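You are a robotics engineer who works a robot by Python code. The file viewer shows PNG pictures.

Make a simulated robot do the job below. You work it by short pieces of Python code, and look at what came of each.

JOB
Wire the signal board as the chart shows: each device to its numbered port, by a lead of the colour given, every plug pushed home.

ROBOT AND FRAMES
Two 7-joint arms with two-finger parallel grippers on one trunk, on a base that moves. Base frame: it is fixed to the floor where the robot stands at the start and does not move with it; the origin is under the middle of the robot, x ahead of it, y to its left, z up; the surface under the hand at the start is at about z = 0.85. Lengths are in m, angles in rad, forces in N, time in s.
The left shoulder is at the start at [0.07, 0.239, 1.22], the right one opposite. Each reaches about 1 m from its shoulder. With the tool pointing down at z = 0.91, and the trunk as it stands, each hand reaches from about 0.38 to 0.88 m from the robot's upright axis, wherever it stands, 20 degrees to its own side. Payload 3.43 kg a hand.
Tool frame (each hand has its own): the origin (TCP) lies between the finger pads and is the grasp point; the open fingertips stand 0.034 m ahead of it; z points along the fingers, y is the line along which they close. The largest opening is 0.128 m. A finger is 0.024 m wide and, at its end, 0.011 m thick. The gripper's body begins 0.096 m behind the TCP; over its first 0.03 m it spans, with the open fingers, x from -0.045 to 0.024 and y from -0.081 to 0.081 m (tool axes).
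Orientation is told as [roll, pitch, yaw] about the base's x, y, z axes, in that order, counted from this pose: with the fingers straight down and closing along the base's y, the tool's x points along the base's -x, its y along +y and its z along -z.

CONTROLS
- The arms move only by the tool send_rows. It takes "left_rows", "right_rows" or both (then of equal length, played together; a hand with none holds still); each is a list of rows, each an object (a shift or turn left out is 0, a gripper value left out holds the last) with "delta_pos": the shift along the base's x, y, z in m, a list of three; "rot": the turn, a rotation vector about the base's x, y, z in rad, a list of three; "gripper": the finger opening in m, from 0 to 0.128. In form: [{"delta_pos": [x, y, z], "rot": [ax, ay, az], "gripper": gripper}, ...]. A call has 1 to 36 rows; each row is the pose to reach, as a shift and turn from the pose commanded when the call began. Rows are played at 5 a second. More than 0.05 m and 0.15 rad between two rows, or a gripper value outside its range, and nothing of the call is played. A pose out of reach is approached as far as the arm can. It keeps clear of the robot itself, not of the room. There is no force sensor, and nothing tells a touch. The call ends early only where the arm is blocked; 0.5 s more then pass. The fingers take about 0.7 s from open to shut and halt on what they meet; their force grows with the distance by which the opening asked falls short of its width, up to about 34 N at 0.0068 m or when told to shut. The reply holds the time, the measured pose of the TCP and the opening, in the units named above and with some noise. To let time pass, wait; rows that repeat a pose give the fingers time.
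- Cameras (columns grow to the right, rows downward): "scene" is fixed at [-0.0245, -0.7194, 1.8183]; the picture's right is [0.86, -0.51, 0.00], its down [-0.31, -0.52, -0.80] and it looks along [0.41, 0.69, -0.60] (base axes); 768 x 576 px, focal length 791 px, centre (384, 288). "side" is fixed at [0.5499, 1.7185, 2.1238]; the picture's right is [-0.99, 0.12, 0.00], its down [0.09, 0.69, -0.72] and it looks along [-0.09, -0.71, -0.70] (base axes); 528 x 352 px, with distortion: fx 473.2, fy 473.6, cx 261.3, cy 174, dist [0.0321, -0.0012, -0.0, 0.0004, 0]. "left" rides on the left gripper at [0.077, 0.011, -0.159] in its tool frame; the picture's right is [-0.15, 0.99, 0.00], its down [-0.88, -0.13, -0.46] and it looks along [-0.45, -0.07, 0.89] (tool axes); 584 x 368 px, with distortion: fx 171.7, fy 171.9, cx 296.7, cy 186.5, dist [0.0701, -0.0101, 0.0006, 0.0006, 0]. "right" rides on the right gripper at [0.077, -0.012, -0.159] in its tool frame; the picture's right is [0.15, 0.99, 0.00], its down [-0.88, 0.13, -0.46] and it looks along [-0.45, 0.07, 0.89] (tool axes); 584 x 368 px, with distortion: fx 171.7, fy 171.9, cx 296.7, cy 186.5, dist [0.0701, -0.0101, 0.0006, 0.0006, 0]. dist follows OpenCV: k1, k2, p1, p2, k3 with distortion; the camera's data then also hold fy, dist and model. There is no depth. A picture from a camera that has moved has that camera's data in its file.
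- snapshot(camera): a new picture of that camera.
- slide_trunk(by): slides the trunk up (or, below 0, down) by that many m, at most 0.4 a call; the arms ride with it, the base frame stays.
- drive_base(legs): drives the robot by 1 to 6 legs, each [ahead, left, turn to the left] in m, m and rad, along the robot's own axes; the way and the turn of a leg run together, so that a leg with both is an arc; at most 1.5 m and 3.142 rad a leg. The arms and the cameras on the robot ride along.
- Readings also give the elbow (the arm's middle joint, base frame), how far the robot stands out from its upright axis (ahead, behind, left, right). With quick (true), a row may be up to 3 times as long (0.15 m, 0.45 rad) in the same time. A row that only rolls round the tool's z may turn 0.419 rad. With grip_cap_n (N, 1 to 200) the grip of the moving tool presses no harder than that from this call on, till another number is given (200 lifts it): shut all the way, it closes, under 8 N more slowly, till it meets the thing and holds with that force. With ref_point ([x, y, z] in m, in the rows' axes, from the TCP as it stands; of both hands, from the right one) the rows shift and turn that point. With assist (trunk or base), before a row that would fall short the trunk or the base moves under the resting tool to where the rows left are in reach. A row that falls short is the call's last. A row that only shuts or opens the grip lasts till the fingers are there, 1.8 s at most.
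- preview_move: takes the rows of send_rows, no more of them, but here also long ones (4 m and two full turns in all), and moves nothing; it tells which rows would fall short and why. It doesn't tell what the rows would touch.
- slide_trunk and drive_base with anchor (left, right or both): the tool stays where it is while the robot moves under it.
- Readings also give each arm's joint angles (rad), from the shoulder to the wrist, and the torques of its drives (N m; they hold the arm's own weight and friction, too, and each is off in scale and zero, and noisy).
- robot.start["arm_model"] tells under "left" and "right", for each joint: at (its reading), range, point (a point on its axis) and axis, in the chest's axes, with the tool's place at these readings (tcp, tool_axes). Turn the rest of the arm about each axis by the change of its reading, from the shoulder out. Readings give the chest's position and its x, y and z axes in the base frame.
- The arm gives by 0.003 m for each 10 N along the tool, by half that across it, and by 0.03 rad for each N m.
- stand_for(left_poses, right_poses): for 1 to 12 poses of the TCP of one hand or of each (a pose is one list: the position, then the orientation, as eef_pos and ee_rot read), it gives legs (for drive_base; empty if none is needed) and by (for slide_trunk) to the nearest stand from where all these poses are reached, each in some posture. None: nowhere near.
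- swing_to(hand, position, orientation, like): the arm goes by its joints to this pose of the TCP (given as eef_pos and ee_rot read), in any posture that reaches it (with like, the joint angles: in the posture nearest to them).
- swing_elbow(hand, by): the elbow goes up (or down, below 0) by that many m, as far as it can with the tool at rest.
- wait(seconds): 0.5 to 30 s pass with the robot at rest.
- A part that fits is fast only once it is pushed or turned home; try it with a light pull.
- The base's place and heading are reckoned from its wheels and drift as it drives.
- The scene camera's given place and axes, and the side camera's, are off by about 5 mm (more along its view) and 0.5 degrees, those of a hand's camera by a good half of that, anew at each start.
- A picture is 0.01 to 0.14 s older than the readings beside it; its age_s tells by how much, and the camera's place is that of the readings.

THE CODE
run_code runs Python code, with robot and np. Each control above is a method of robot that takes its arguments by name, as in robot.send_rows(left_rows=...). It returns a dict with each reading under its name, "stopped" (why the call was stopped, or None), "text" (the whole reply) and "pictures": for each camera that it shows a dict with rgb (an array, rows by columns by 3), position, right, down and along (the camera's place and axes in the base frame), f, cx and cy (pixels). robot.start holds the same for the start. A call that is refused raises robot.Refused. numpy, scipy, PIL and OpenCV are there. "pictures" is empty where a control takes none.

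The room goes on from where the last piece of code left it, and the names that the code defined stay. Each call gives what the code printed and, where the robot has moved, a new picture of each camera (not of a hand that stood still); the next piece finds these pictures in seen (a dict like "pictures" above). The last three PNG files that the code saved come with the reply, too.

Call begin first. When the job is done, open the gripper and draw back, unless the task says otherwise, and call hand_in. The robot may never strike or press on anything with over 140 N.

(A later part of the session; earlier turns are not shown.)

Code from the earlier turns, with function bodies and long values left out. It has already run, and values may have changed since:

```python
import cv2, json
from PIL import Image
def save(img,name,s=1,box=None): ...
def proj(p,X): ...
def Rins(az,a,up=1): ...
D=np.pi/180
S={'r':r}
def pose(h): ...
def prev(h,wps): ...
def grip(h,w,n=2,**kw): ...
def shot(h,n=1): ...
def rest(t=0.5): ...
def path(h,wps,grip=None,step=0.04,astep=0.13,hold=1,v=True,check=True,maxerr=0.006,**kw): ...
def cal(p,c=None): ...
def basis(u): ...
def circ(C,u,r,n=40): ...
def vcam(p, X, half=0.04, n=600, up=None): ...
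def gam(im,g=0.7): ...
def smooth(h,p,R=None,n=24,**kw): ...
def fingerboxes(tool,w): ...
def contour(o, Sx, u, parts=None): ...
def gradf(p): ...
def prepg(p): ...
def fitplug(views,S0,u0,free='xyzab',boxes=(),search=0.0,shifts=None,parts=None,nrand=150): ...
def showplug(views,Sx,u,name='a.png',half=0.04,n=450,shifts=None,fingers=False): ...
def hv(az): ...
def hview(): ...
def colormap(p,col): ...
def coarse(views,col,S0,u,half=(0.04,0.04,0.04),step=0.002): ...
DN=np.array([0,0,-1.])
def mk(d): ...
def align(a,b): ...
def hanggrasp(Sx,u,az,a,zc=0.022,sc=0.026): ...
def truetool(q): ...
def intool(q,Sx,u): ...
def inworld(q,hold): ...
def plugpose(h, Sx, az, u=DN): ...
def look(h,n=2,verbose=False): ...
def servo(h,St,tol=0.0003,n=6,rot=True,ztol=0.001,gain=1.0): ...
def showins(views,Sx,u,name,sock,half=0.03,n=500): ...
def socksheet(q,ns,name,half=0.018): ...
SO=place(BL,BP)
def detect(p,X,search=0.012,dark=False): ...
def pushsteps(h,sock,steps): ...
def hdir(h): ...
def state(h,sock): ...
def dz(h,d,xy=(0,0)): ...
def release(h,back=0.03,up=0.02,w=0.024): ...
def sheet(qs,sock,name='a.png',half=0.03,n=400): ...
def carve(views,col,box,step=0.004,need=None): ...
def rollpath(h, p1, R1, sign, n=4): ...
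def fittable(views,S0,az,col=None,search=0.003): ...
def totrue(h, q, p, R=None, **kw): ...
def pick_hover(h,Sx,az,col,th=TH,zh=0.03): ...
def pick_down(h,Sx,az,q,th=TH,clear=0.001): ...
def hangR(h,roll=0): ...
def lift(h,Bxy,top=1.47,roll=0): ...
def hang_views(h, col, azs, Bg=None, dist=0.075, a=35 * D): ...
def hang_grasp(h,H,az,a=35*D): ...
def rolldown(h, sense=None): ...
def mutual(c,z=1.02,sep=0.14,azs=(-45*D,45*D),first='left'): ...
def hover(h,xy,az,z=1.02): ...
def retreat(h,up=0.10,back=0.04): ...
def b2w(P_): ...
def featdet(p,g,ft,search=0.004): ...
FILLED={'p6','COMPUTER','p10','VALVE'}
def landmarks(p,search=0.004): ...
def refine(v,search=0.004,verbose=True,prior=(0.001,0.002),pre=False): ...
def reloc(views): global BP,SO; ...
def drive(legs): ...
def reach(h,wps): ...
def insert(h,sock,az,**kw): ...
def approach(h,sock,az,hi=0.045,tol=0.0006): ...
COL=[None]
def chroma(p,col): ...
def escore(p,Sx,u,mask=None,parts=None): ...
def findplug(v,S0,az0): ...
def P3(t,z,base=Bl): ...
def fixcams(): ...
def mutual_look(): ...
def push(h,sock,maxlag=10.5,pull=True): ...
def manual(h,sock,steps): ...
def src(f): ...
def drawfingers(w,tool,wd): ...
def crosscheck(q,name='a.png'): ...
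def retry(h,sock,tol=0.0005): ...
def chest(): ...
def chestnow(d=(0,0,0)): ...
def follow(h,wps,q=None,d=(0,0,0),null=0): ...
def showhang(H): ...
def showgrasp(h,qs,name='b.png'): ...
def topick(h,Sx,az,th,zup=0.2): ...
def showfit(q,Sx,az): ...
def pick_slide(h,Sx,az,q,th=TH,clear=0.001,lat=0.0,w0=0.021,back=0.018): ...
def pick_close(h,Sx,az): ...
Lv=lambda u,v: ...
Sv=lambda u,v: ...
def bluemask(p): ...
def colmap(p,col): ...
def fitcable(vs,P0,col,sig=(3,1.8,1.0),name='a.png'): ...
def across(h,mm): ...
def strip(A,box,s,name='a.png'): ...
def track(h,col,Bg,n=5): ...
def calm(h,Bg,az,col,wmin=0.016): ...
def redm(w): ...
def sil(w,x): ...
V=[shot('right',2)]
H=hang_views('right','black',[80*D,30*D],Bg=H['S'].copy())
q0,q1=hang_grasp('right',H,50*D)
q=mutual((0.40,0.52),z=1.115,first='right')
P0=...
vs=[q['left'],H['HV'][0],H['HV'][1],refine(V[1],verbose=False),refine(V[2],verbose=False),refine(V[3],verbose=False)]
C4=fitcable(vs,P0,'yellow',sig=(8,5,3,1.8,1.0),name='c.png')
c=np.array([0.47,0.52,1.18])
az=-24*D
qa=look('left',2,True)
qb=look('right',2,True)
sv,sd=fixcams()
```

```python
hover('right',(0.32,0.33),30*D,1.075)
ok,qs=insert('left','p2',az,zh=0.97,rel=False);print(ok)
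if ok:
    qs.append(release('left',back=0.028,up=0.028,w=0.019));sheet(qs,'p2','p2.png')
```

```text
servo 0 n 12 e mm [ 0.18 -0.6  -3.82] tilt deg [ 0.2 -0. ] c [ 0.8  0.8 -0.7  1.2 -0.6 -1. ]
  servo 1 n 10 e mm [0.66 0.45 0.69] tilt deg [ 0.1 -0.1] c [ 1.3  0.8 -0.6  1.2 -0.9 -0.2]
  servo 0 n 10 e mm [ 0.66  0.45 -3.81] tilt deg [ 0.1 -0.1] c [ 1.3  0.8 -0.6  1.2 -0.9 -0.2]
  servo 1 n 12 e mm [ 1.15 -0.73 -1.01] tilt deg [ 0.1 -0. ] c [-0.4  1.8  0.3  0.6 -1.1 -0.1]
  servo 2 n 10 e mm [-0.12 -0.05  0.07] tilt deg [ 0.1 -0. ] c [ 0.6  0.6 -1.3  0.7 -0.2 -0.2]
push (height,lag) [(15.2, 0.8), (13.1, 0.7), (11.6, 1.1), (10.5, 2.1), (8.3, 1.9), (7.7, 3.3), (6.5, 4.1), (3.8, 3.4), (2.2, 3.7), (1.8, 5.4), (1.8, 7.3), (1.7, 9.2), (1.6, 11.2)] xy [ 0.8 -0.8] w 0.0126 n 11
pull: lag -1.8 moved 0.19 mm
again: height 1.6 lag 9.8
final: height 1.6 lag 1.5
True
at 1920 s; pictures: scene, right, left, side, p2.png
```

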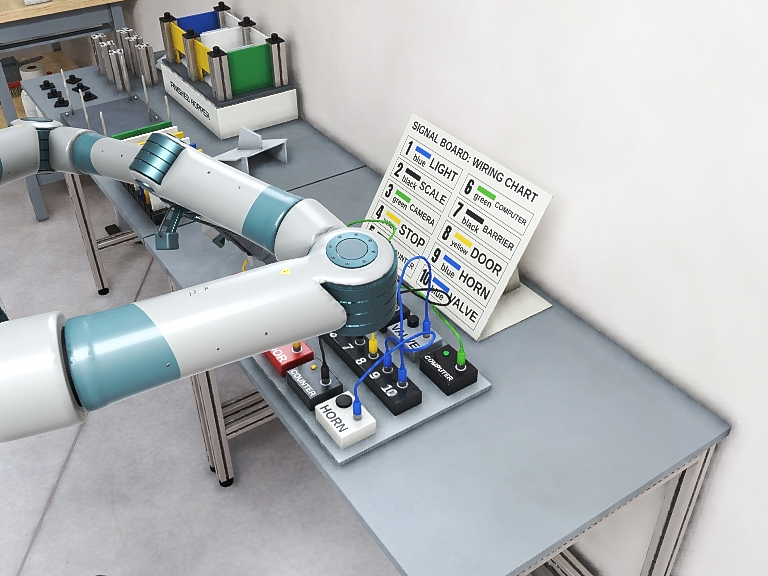

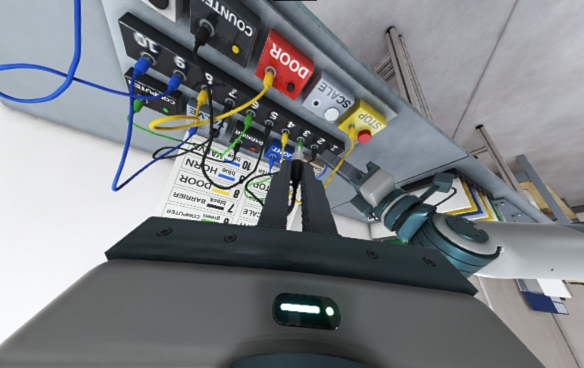

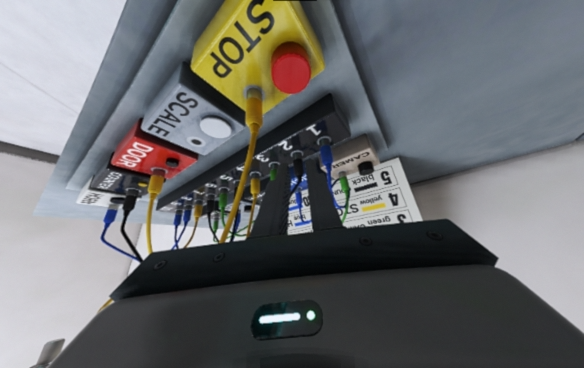

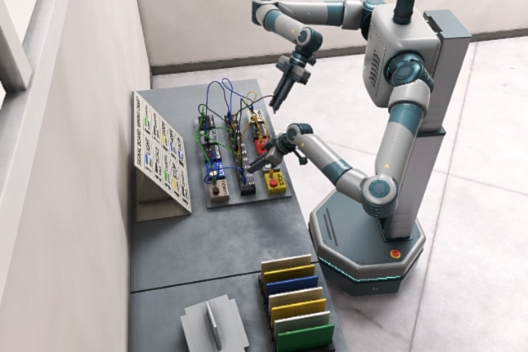

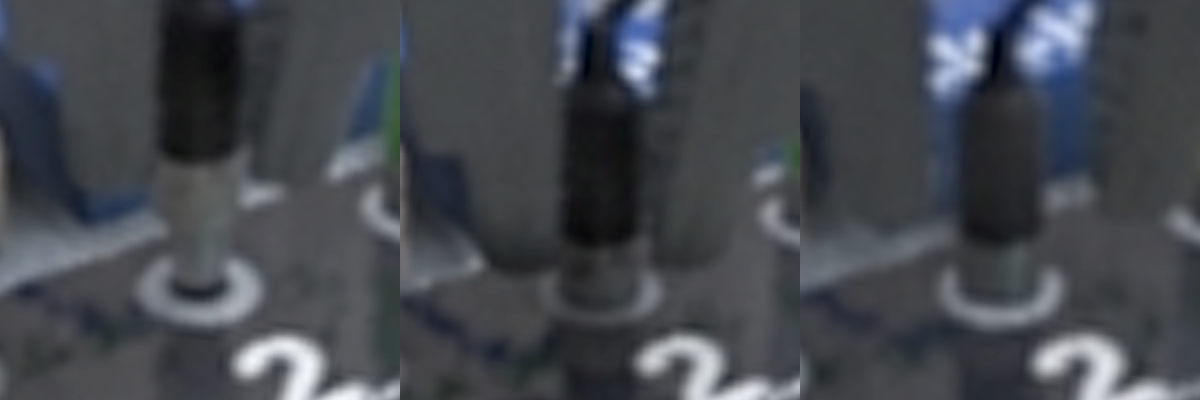

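```python
print(pose('left')[0])
path('left',[((0.395,0.51,1.03),None),((0.40,0.56,1.12),Rins(-40*D,35*D)),((0.42,0.66,1.16),Rins(-70*D,25*D))],step=0.02,grip=0.022)
grip('left',0.09,3)
hover('right',(0.335,0.375),10*D,1.02)
hover('right',SO['SCALE'][:2],8*D,0.97);rest()
qa=look('left',2,True);qb=look('right',2,True);sv,sd=fixcams()
Image.fromarray(gam(np.hstack([vcam(p_,SO['SCALE']+[0.05,0.02,0.08],0.17,520)['rgb'] for p_ in (qa,qb,sd)]),0.7)).save('a.png')
```

```text
[0.403  0.4911 0.9631]
left at [0.4198 0.6601 1.1614] err mm [-0.2  0.1  1.4] rot [-0.004  0.003 -0.005] w 0.0225 q [ 1.33  1.13 -0.91  1.61  1.79 -1.7  -0.72]
refine n 6 c [ 0.3  0.1  0.  -0.1 -0.8  0.2] rms 0.3
refine n 18 c [-0.4  1.1  1.1  1.3  2.2 -0.2] rms 0.8
at 1928 s; pictures: scene, right, left, side, a.png
```

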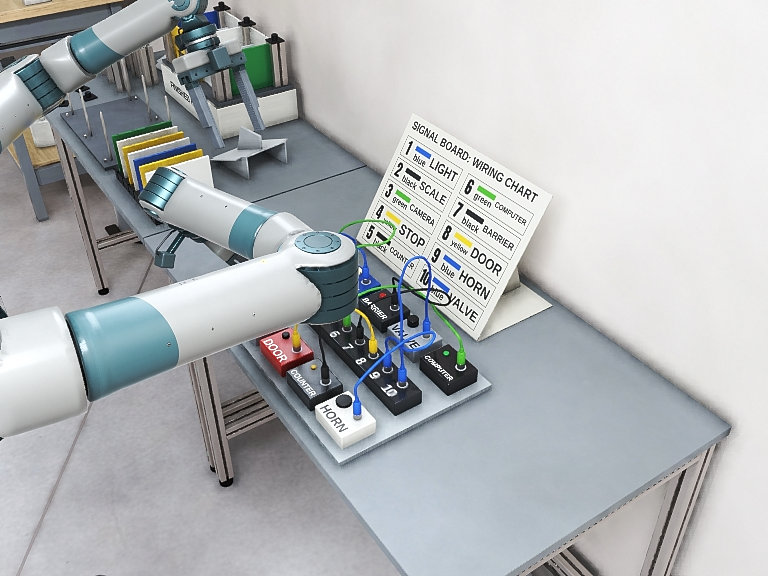

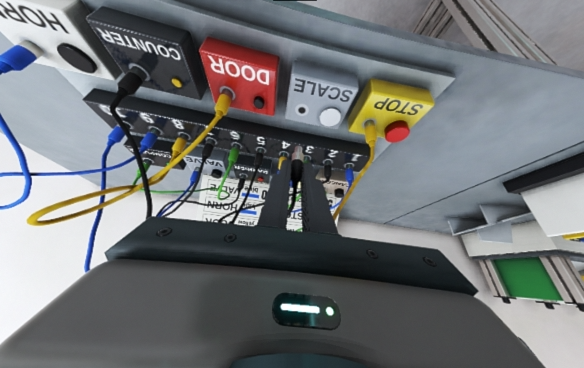

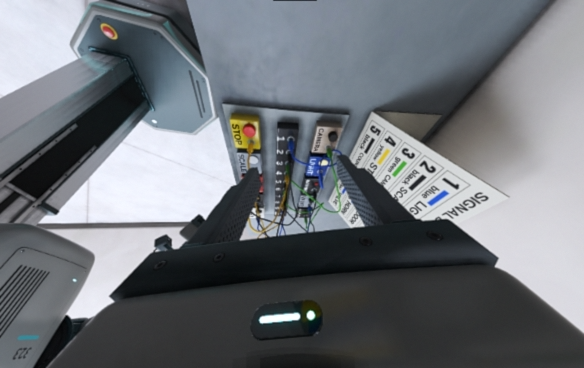

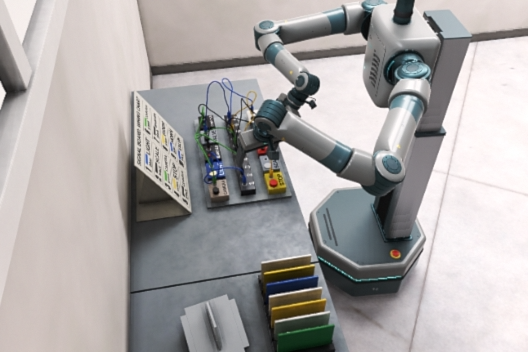

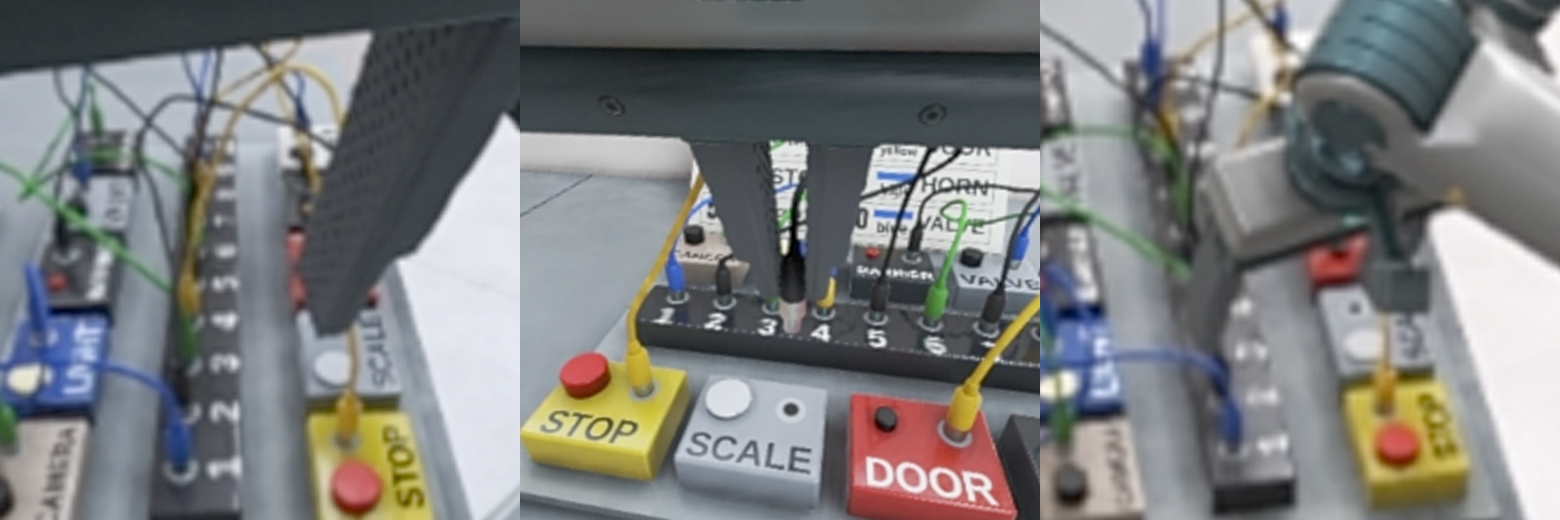

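```python
ok,qs=insert('right','SCALE',8*D,zh=0.965,rel=False);print(ok)
if ok:
    qs.append(release('right',back=0.03,up=0.025,w=0.022));sheet(qs,'SCALE','SCALE.png')
```

```text
servo 0 n 13 e mm [ 0.56 -0.18 -3.42] tilt deg [-0.1  0.2] c [-0.7  1.  -0.1  3.1  1.7 -1.6]
  servo 1 n 9 e mm [ 0.09  0.41 -0.22] tilt deg [-0.1  0.2] c [-0.1  0.5 -1.2  4.   1.9  1.7]
  servo 0 n 10 e mm [ 0.09  0.41 -4.65] tilt deg [-0.1  0.2] c [ 0.   0.5 -1.1  3.9  2.8  1.7]
  servo 1 n 12 e mm [-0.09 -0.43 -1.62] tilt deg [-0.1  0.2] c [ 0.3  1.2 -0.9  1.4  1.7 -0.4]
  servo 2 n 13 e mm [ 0.24 -1.06 -0.44] tilt deg [-0.1  0.2] c [-0.   0.6  0.   0.2  2.  -0.1]
  servo 3 n 13 e mm [-0.69  0.18 -0.09] tilt deg [-0.1  0.2] c [ 0.4  0.4 -0.2  2.6  1.9 -0.4]
  servo 4 n 13 e mm [0.07 0.49 0.02] tilt deg [-0.1  0.1] c [-0.7  0.9  0.9  1.4  1.5  0.1]
push (height,lag) [(14.4, -0.1), (12.2, -0.2), (10.7, 0.3), (9.4, 1.0), (7.4, 0.9), (6.5, 2.1), (5.7, 3.2), (3.4, 2.9), (1.0, 2.5), (1.0, 4.5), (0.9, 6.5), (1.0, 8.5), (0.9, 10.4), (0.8, 12.4)] xy [ 0.1 -0.1] w 0.0122 n 11
pull: lag -2.0 moved 0.04 mm
again: height 0.9 lag 10.0
final: height 0.8 lag 1.5
True
at 1954 s; pictures: scene, right, side, SCALE.png
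```

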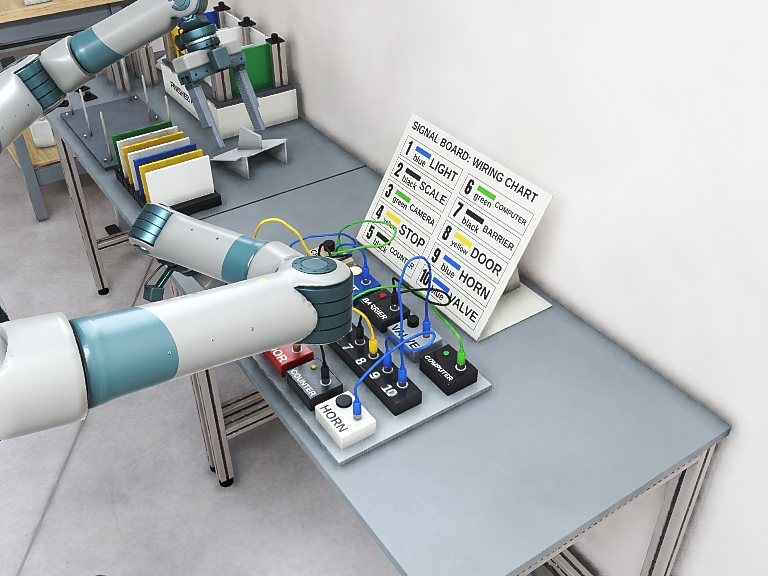

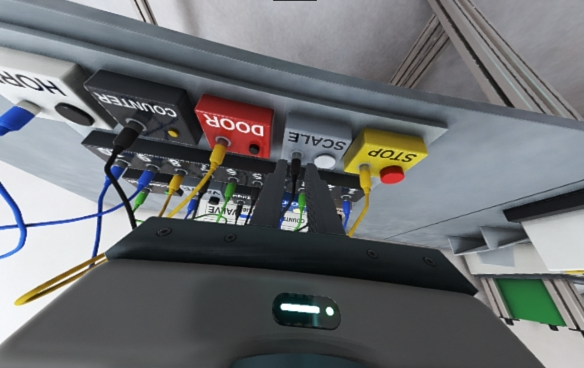

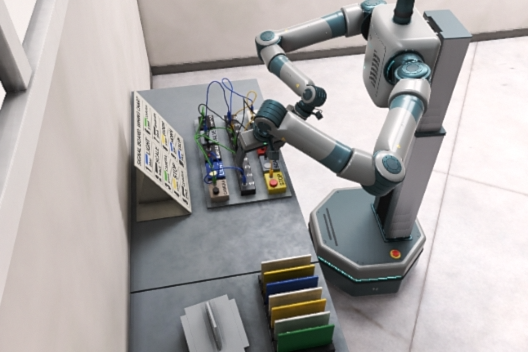

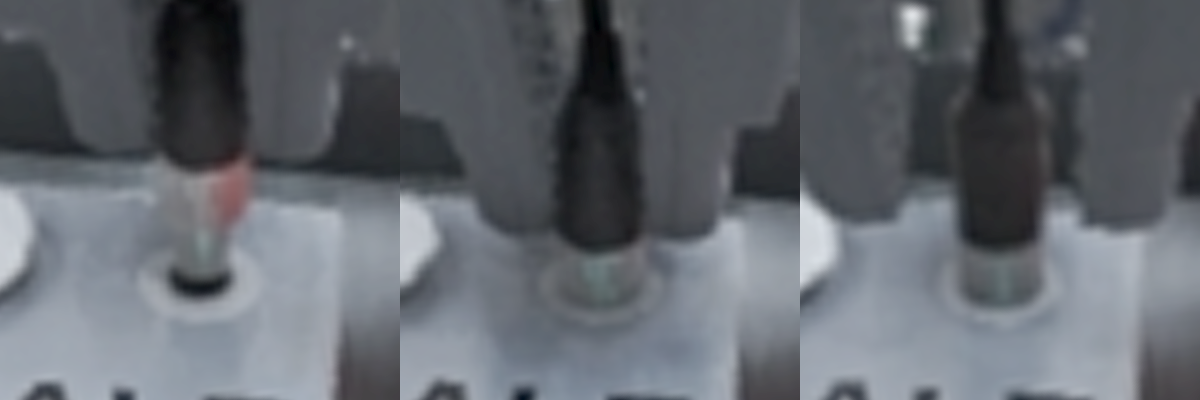

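```python
print(len(FILLED),pose('right')[0])
W=[((0.285,0.375,1.02),Rins(12*D,33*D)),((0.28,0.37,1.12),Rins(25*D,30*D))];print(prev('right',W))
path('right',W,step=0.02)
grip('right',0.12,4)
IV=[]
def view(h,p_,az_,a_):
    R_=Rins(az_*D,a_*D)
    if not reach(h,[(p_,R_)]): print('skip',h,p_);return
    smooth(h,p_,R_,n=10,v=False);rest(0.5);IV.append(look(h,4,True))
view('right',(0.33,0.42,1.17),15,25)
view('right',(0.45,0.42,1.19),10,15)
view('right',(0.47,0.25,1.20),20,15)
view('right',(0.36,0.20,1.18),30,22)
view('right',(0.36,0.0,1.18),45,25)
view('right',(0.40,-0.09,1.02),50,30)
view('right',(0.52,-0.08,1.02),85,30)
grip('left',0.12,3)
view('left',(0.45,0.66,1.02),-60,30)
view('left',(0.55,0.67,1.02),-85,30)
print(len(IV))
s1=shot('scene',3);save(s1['rgb'],'a.png',3.5,(190,170,560,480))
```

```text
20 [0.316  0.3809 0.9597]
every row is in reach
right at [0.2782 0.3709 1.1195] err mm [-1.8  0.9 -0.5] rot [-0.001 -0.002 -0.003] w 0.0216 q [ 1.67  0.02 -1.47  2.13  1.18 -1.66  1.65]
refine n 17 c [ 0.4  0.8 -0.1  2.4  1.6  0.9] rms 0.6
refine n 16 c [-0.4  0.6  0.7  1.5  1.3 -1.6] rms 0.5
refine n 23 c [-0.2  0.1  0.1  1.4 -0.   1.3] rms 0.6
refine n 21 c [-0.5  0.5  0.2  1.7  1.3 -0.4] rms 0.6
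refine n 8 c [ 0.   0.5 -0.7  0.   1.3 -0.4] rms 0.6
refine n 2 c [ 0.2  0.1  0.3  0.5 -0.3 -0.3] rms 0.2
refine: no landmarks
refine n 5 c [ 0.2  0.4 -0.3  0.8 -0.8 -0.3] rms 0.3
refine n 2 c [ 0.3  0.7 -0.9  2.  -0.7  0. ] rms 0.3
9
at 1985 s; pictures: scene, right, left, side, a.png
```

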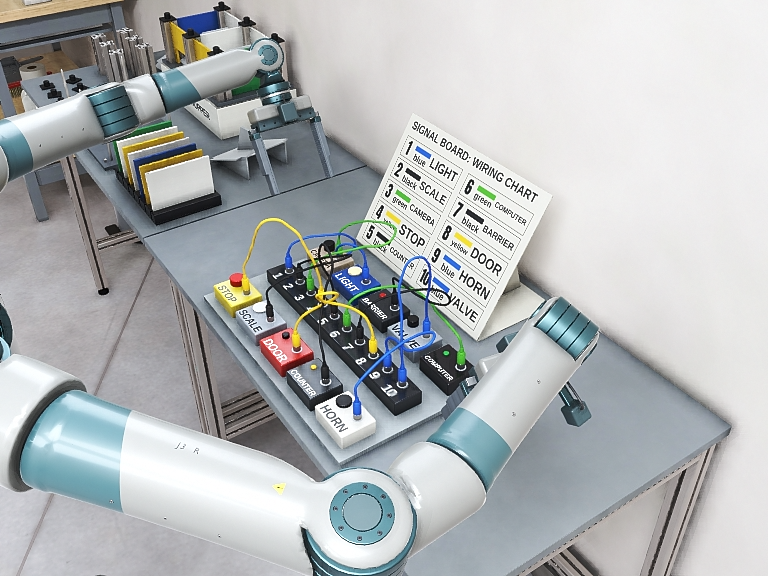

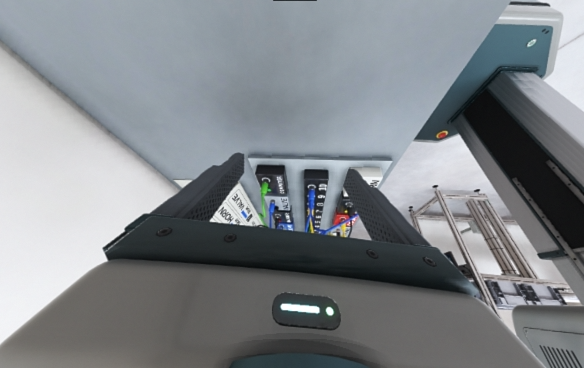

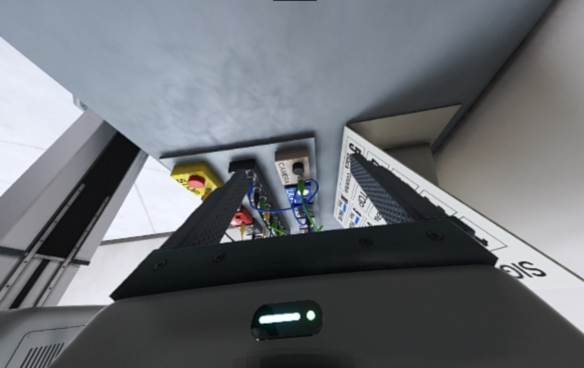

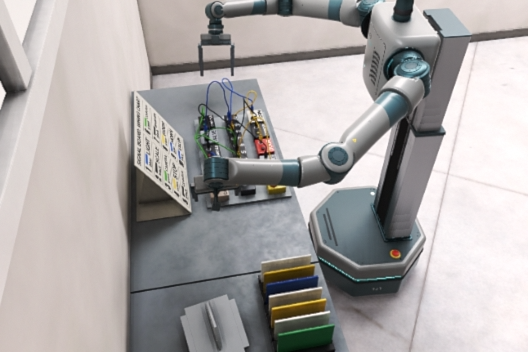

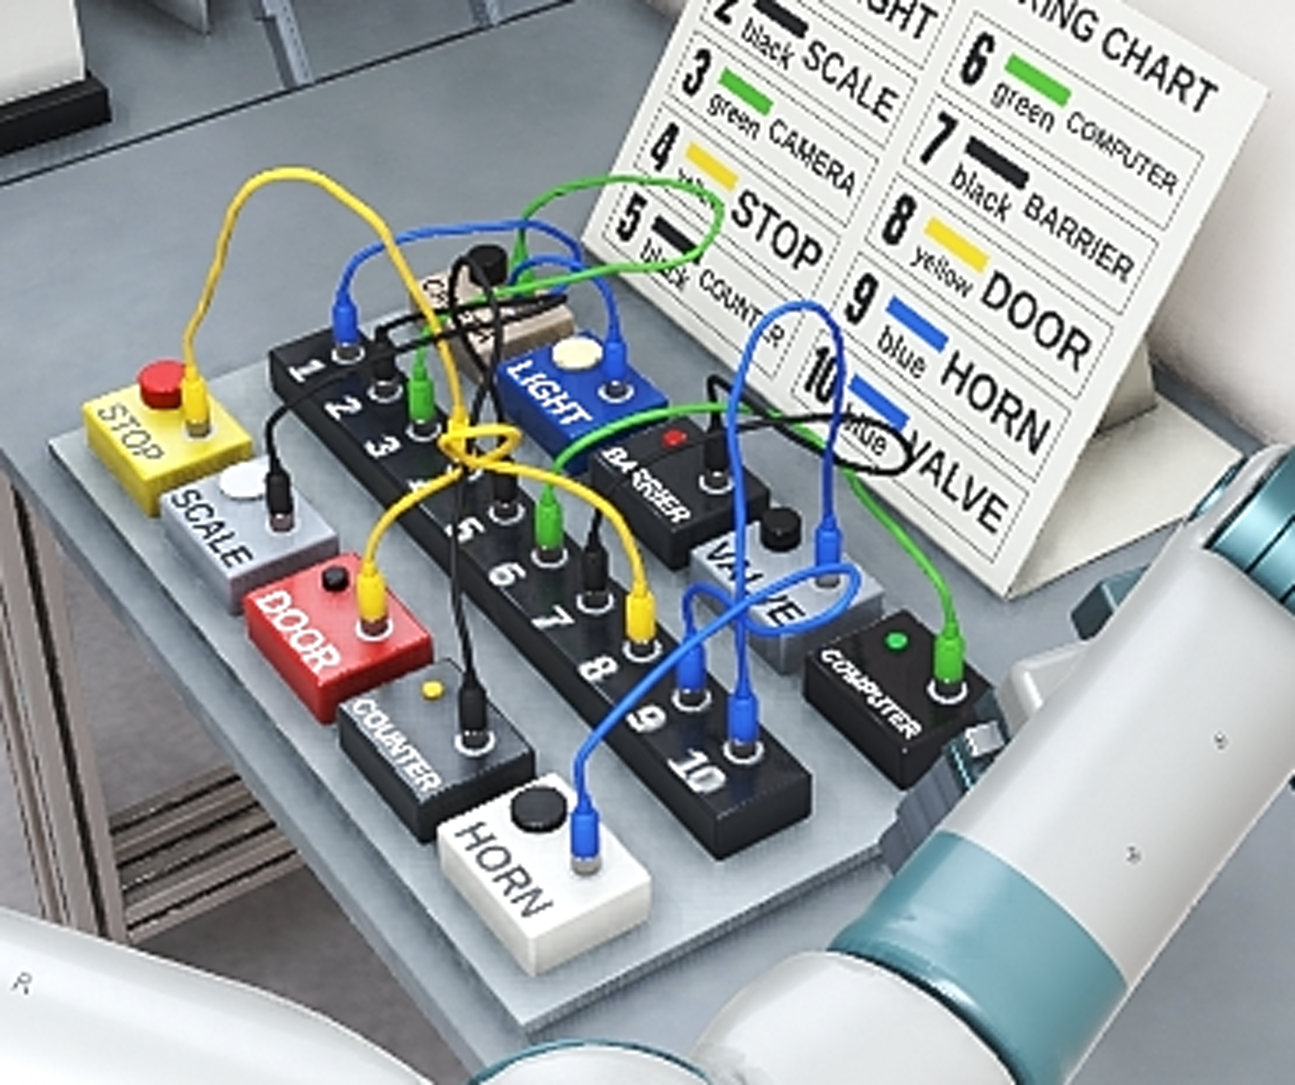

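```python
sv=cal(shot('scene',6))
try: svr=refine(shot('scene',6),search=0.008,prior=(0.01,0.02),verbose=True)
except Exception as e: print('refine scene',e);svr=sv
names=['p%d'%i for i in range(1,11)]+['LIGHT','SCALE','CAMERA','STOP','COUNTER','COMPUTER','BARRIER','DOOR','HORN','VALVE']
def tile(p_,k):
    w=vcam(p_,SO[k]+[0,0,0.018],0.034,320)
    for zz in (0.0,0.010,0.033):
        c_=circ(SO[k]+[0,0,zz+0.0008*(zz>0)],DN,0.0069 if zz else 0.009);P=proj(w,c_)
        for uv in P[::2]: cv2.circle(w['rgb'],tuple(uv.round().astype(int)),1,(255,0,255),-1)
    im=gam(w['rgb'][:,85:235].copy(),0.7);cv2.putText(im,k,(3,14),0,0.45,(255,255,255),2);cv2.putText(im,k,(3,14),0,0.45,(200,0,0),1);return im
Image.fromarray(np.vstack([np.hstack([tile(svr,k) for k in names[i:i+10]]) for i in (0,10)])).save('a.png')
def vis(p_,k):
    c=SO[k]+[0,0,0.018];uv=proj(p_,c)
    if not(20<uv[0]<564 and 10<uv[1]<215): return 9
    o=np.array(p_['position']);pts=o+(c-o)*np.linspace(0.05,0.95,120)[:,None]
    for pp_,R_,lo,hi in fingerboxes(truetool(p_),p_['w']):
        L=(pts-pp_)@R_
        if ((L>lo-0.008)&(L<hi+0.008)).all(1).any(): return 9
    d=np.linalg.norm(c-o);el=np.arcsin((o[2]-c[2])/d);return d/np.cos(el)
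best={k:sorted(range(len(IV)),key=lambda i:vis(IV[i],k)+(0.1 if IV[i]['n']<3 else 0))[0] for k in names};print(best)
Image.fromarray(np.vstack([np.hstack([tile(IV[best[k]],k) for k in names[i:i+10]]) for i in (0,10)])).save('b.png')
```

```text
refine: no landmarks
{'p1': 7, 'p2': 7, 'p3': 7, 'p4': 7, 'p5': 0, 'p6': 0, 'p7': 0, 'p8': 0, 'p9': 6, 'p10': 6, 'LIGHT': 8, 'SCALE': 3, 'CAMERA': 7, 'STOP': 3, 'COUNTER': 4, 'COMPUTER': 6, 'BARRIER': 3, 'DOOR': 0, 'HORN': 4, 'VALVE': 0}
at 1985 s; pictures: a.png, b.png
```

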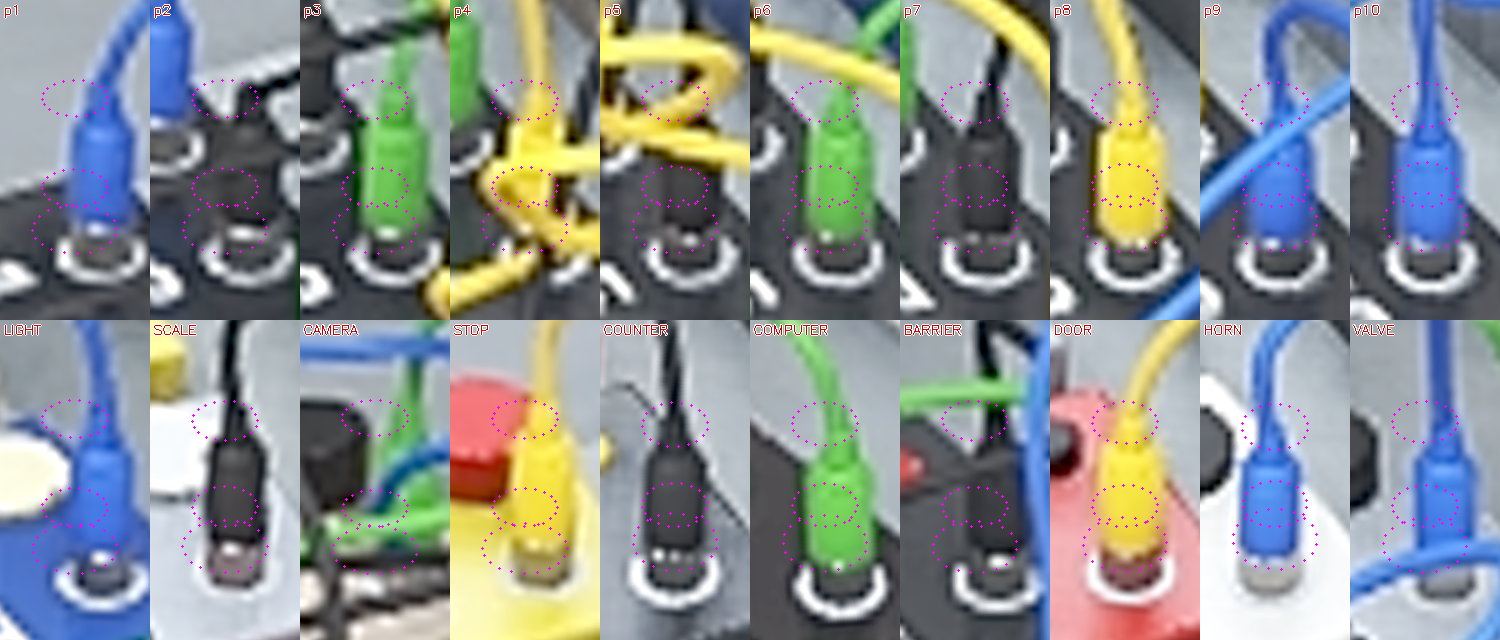

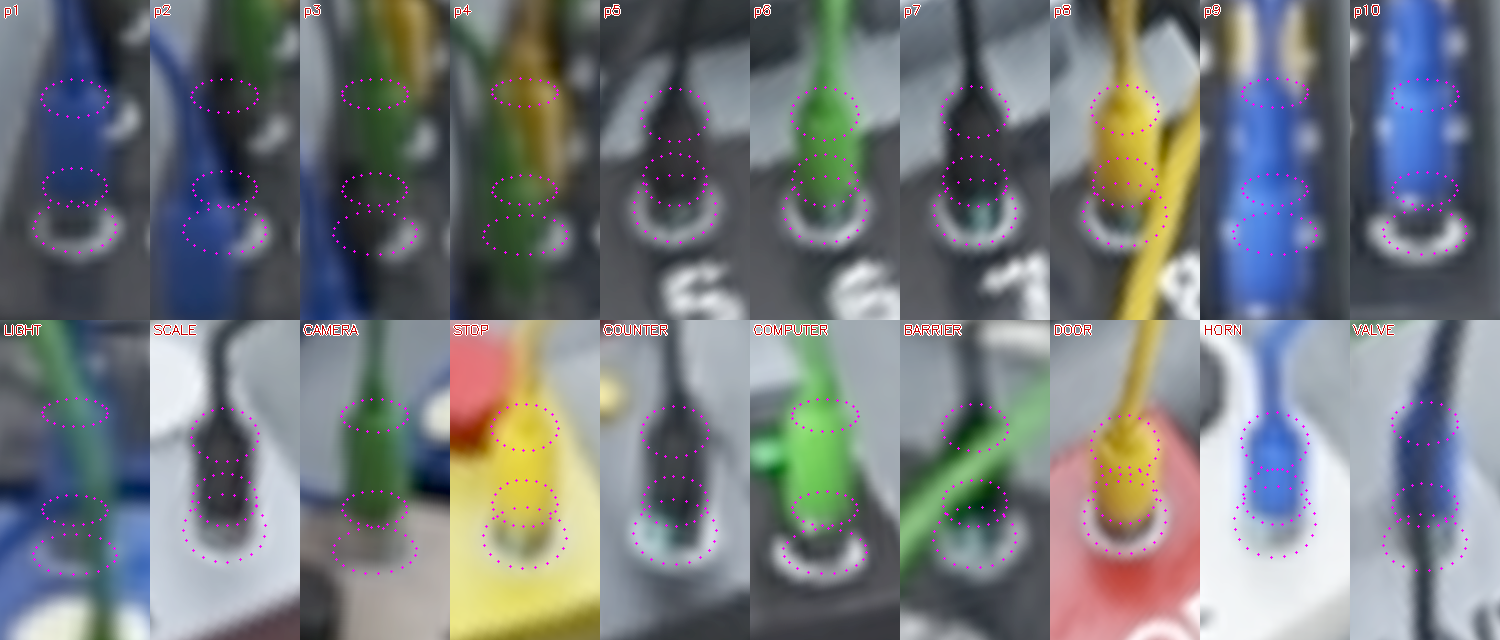

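```python
ks=['p2','p3','p4','p5','p9','p10','LIGHT','CAMERA','BARRIER','VALVE']
Image.fromarray(np.vstack([np.hstack([tile(IV[i],k) for k in ks]) for i in (0,1,3)])).save('a.png')
path('right',[((0.50,-0.16,1.10),Rins(70*D,22*D)),((0.42,-0.24,1.20),Rins(45*D,15*D))],step=0.03)
path('left',[((0.52,0.70,1.12),Rins(-70*D,22*D)),((0.44,0.72,1.22),Rins(-55*D,15*D))],step=0.03)
drive([[-0.18,0,0]]);rest(3)
s1=shot('scene',4);s2=shot('side',4);st=robot.start['pictures']
Image.fromarray(np.hstack([st['scene']['rgb'],s1['rgb']])).save('b.png')
Image.fromarray(cv2.resize(np.hstack([st['side']['rgb'],s2['rgb']]),None,fx=1.5,fy=1.5,interpolation=cv2.INTER_CUBIC)).save('c.png')
print(S['r']['left_width'],S['r']['right_width'],pose('left')[0],pose('right')[0])
```

```text
right at [ 0.42   -0.2388  1.1991] err mm [ 0.   1.2 -0.9] rot [ 0.002 -0.006 -0.004] w 0.1202 q [ 1.58  1.16 -1.15  1.62  1.68 -1.74 -0.3 ]
left at [0.4418 0.7217 1.2175] err mm [ 1.8  1.7 -2.5] rot [-0.003  0.002  0.001] w 0.1203 q [ 1.51  1.06 -0.95  1.43  1.61 -1.9  -0.56]
[-0.3697, 0.2341, 0.007] []
0.1203 0.1202 [0.2559 0.7249 1.2172] [ 0.2363 -0.2351  1.1983]
at 1997 s; pictures: scene, right, left, side, a.png, b.png, c.png
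```

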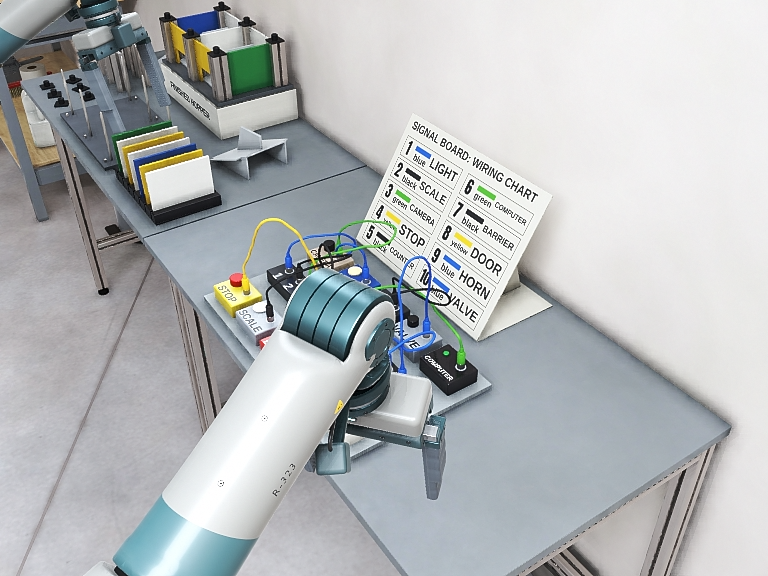

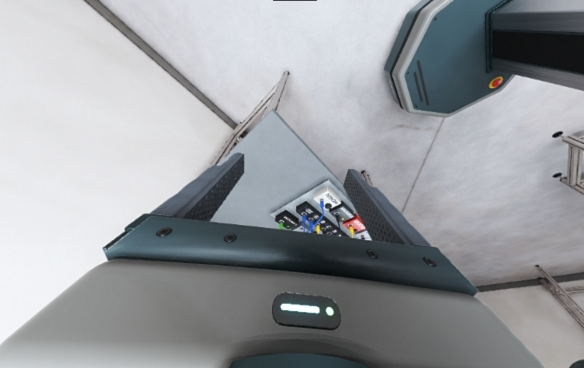

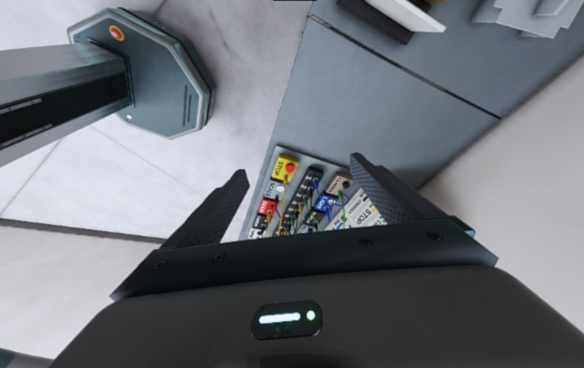

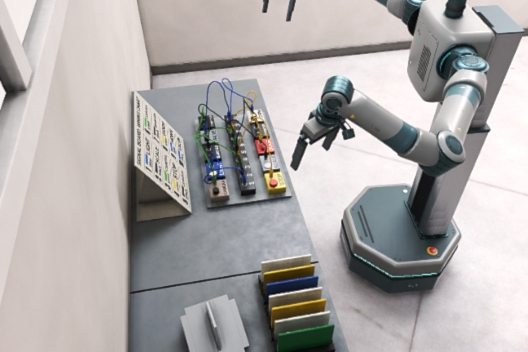

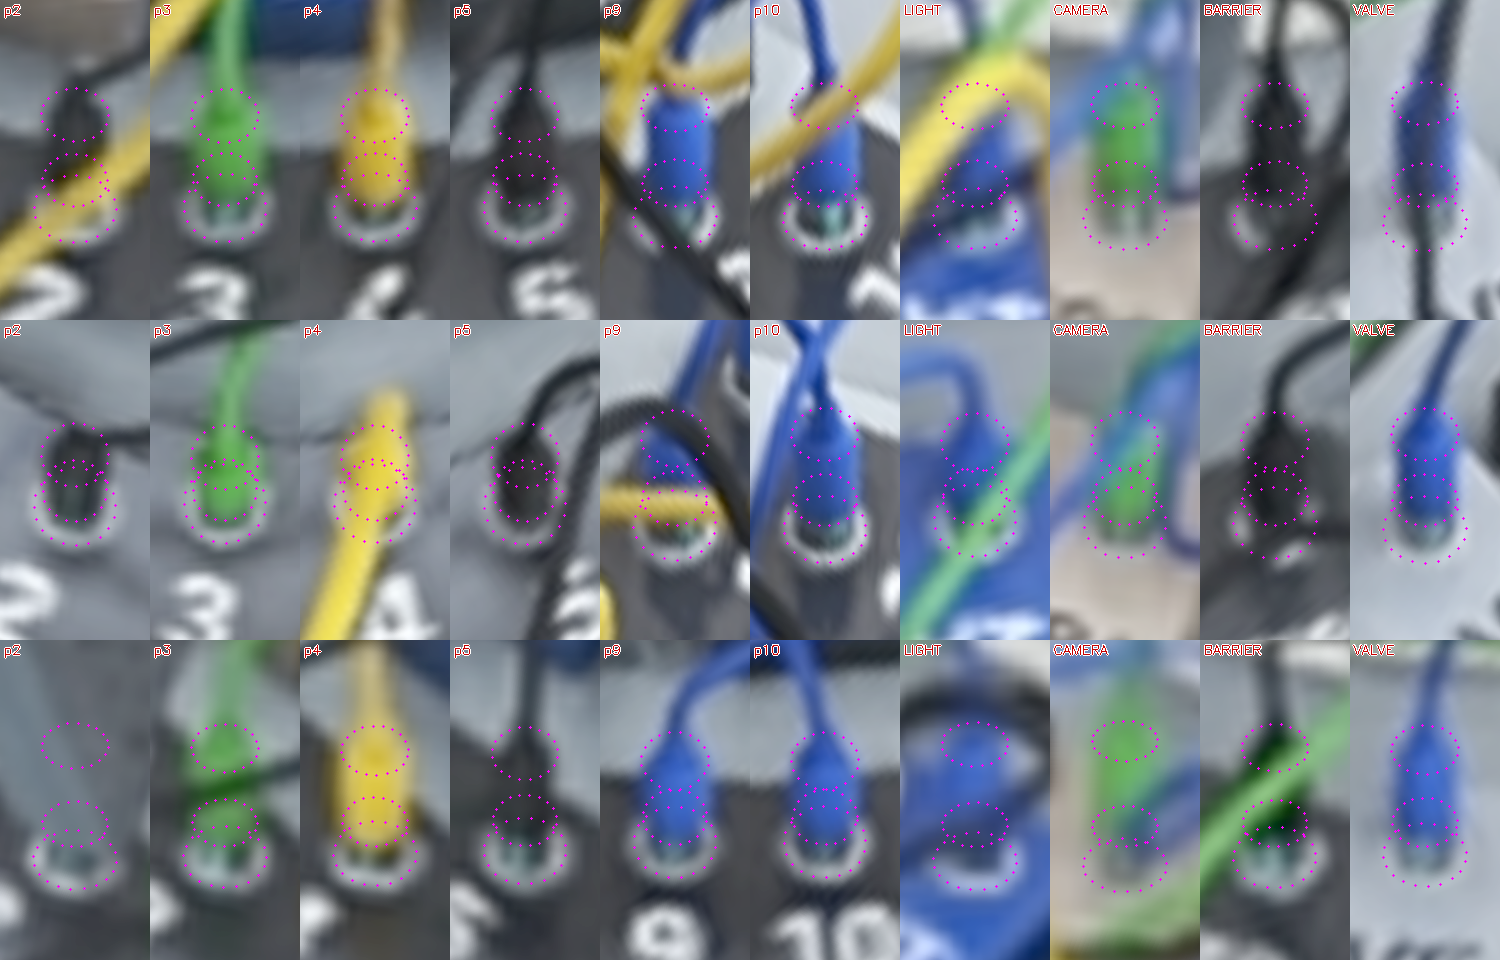

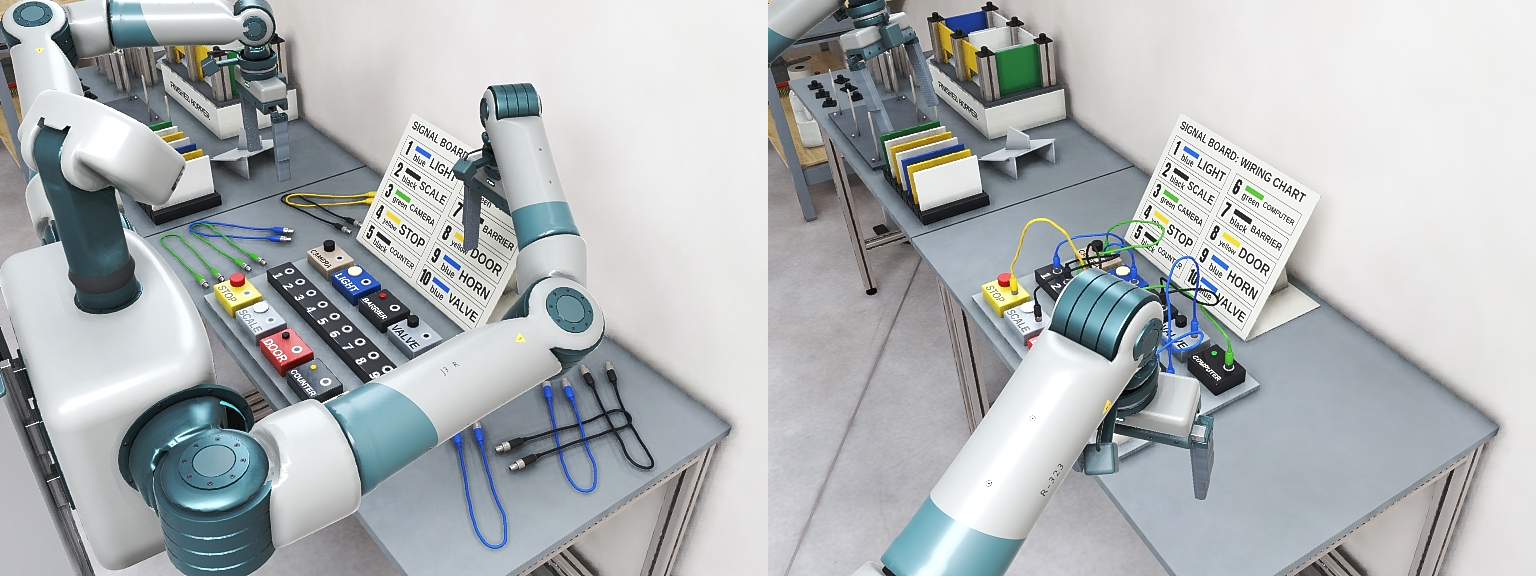

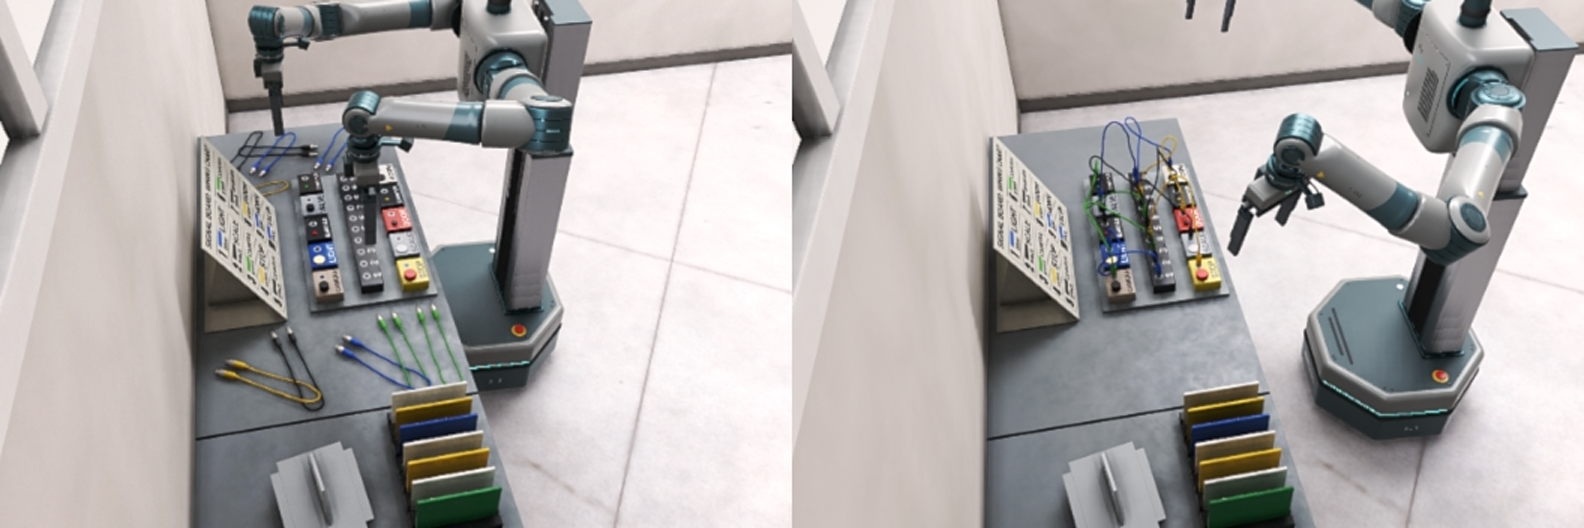

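Request:
hand_in()

```text
Handed in.
```

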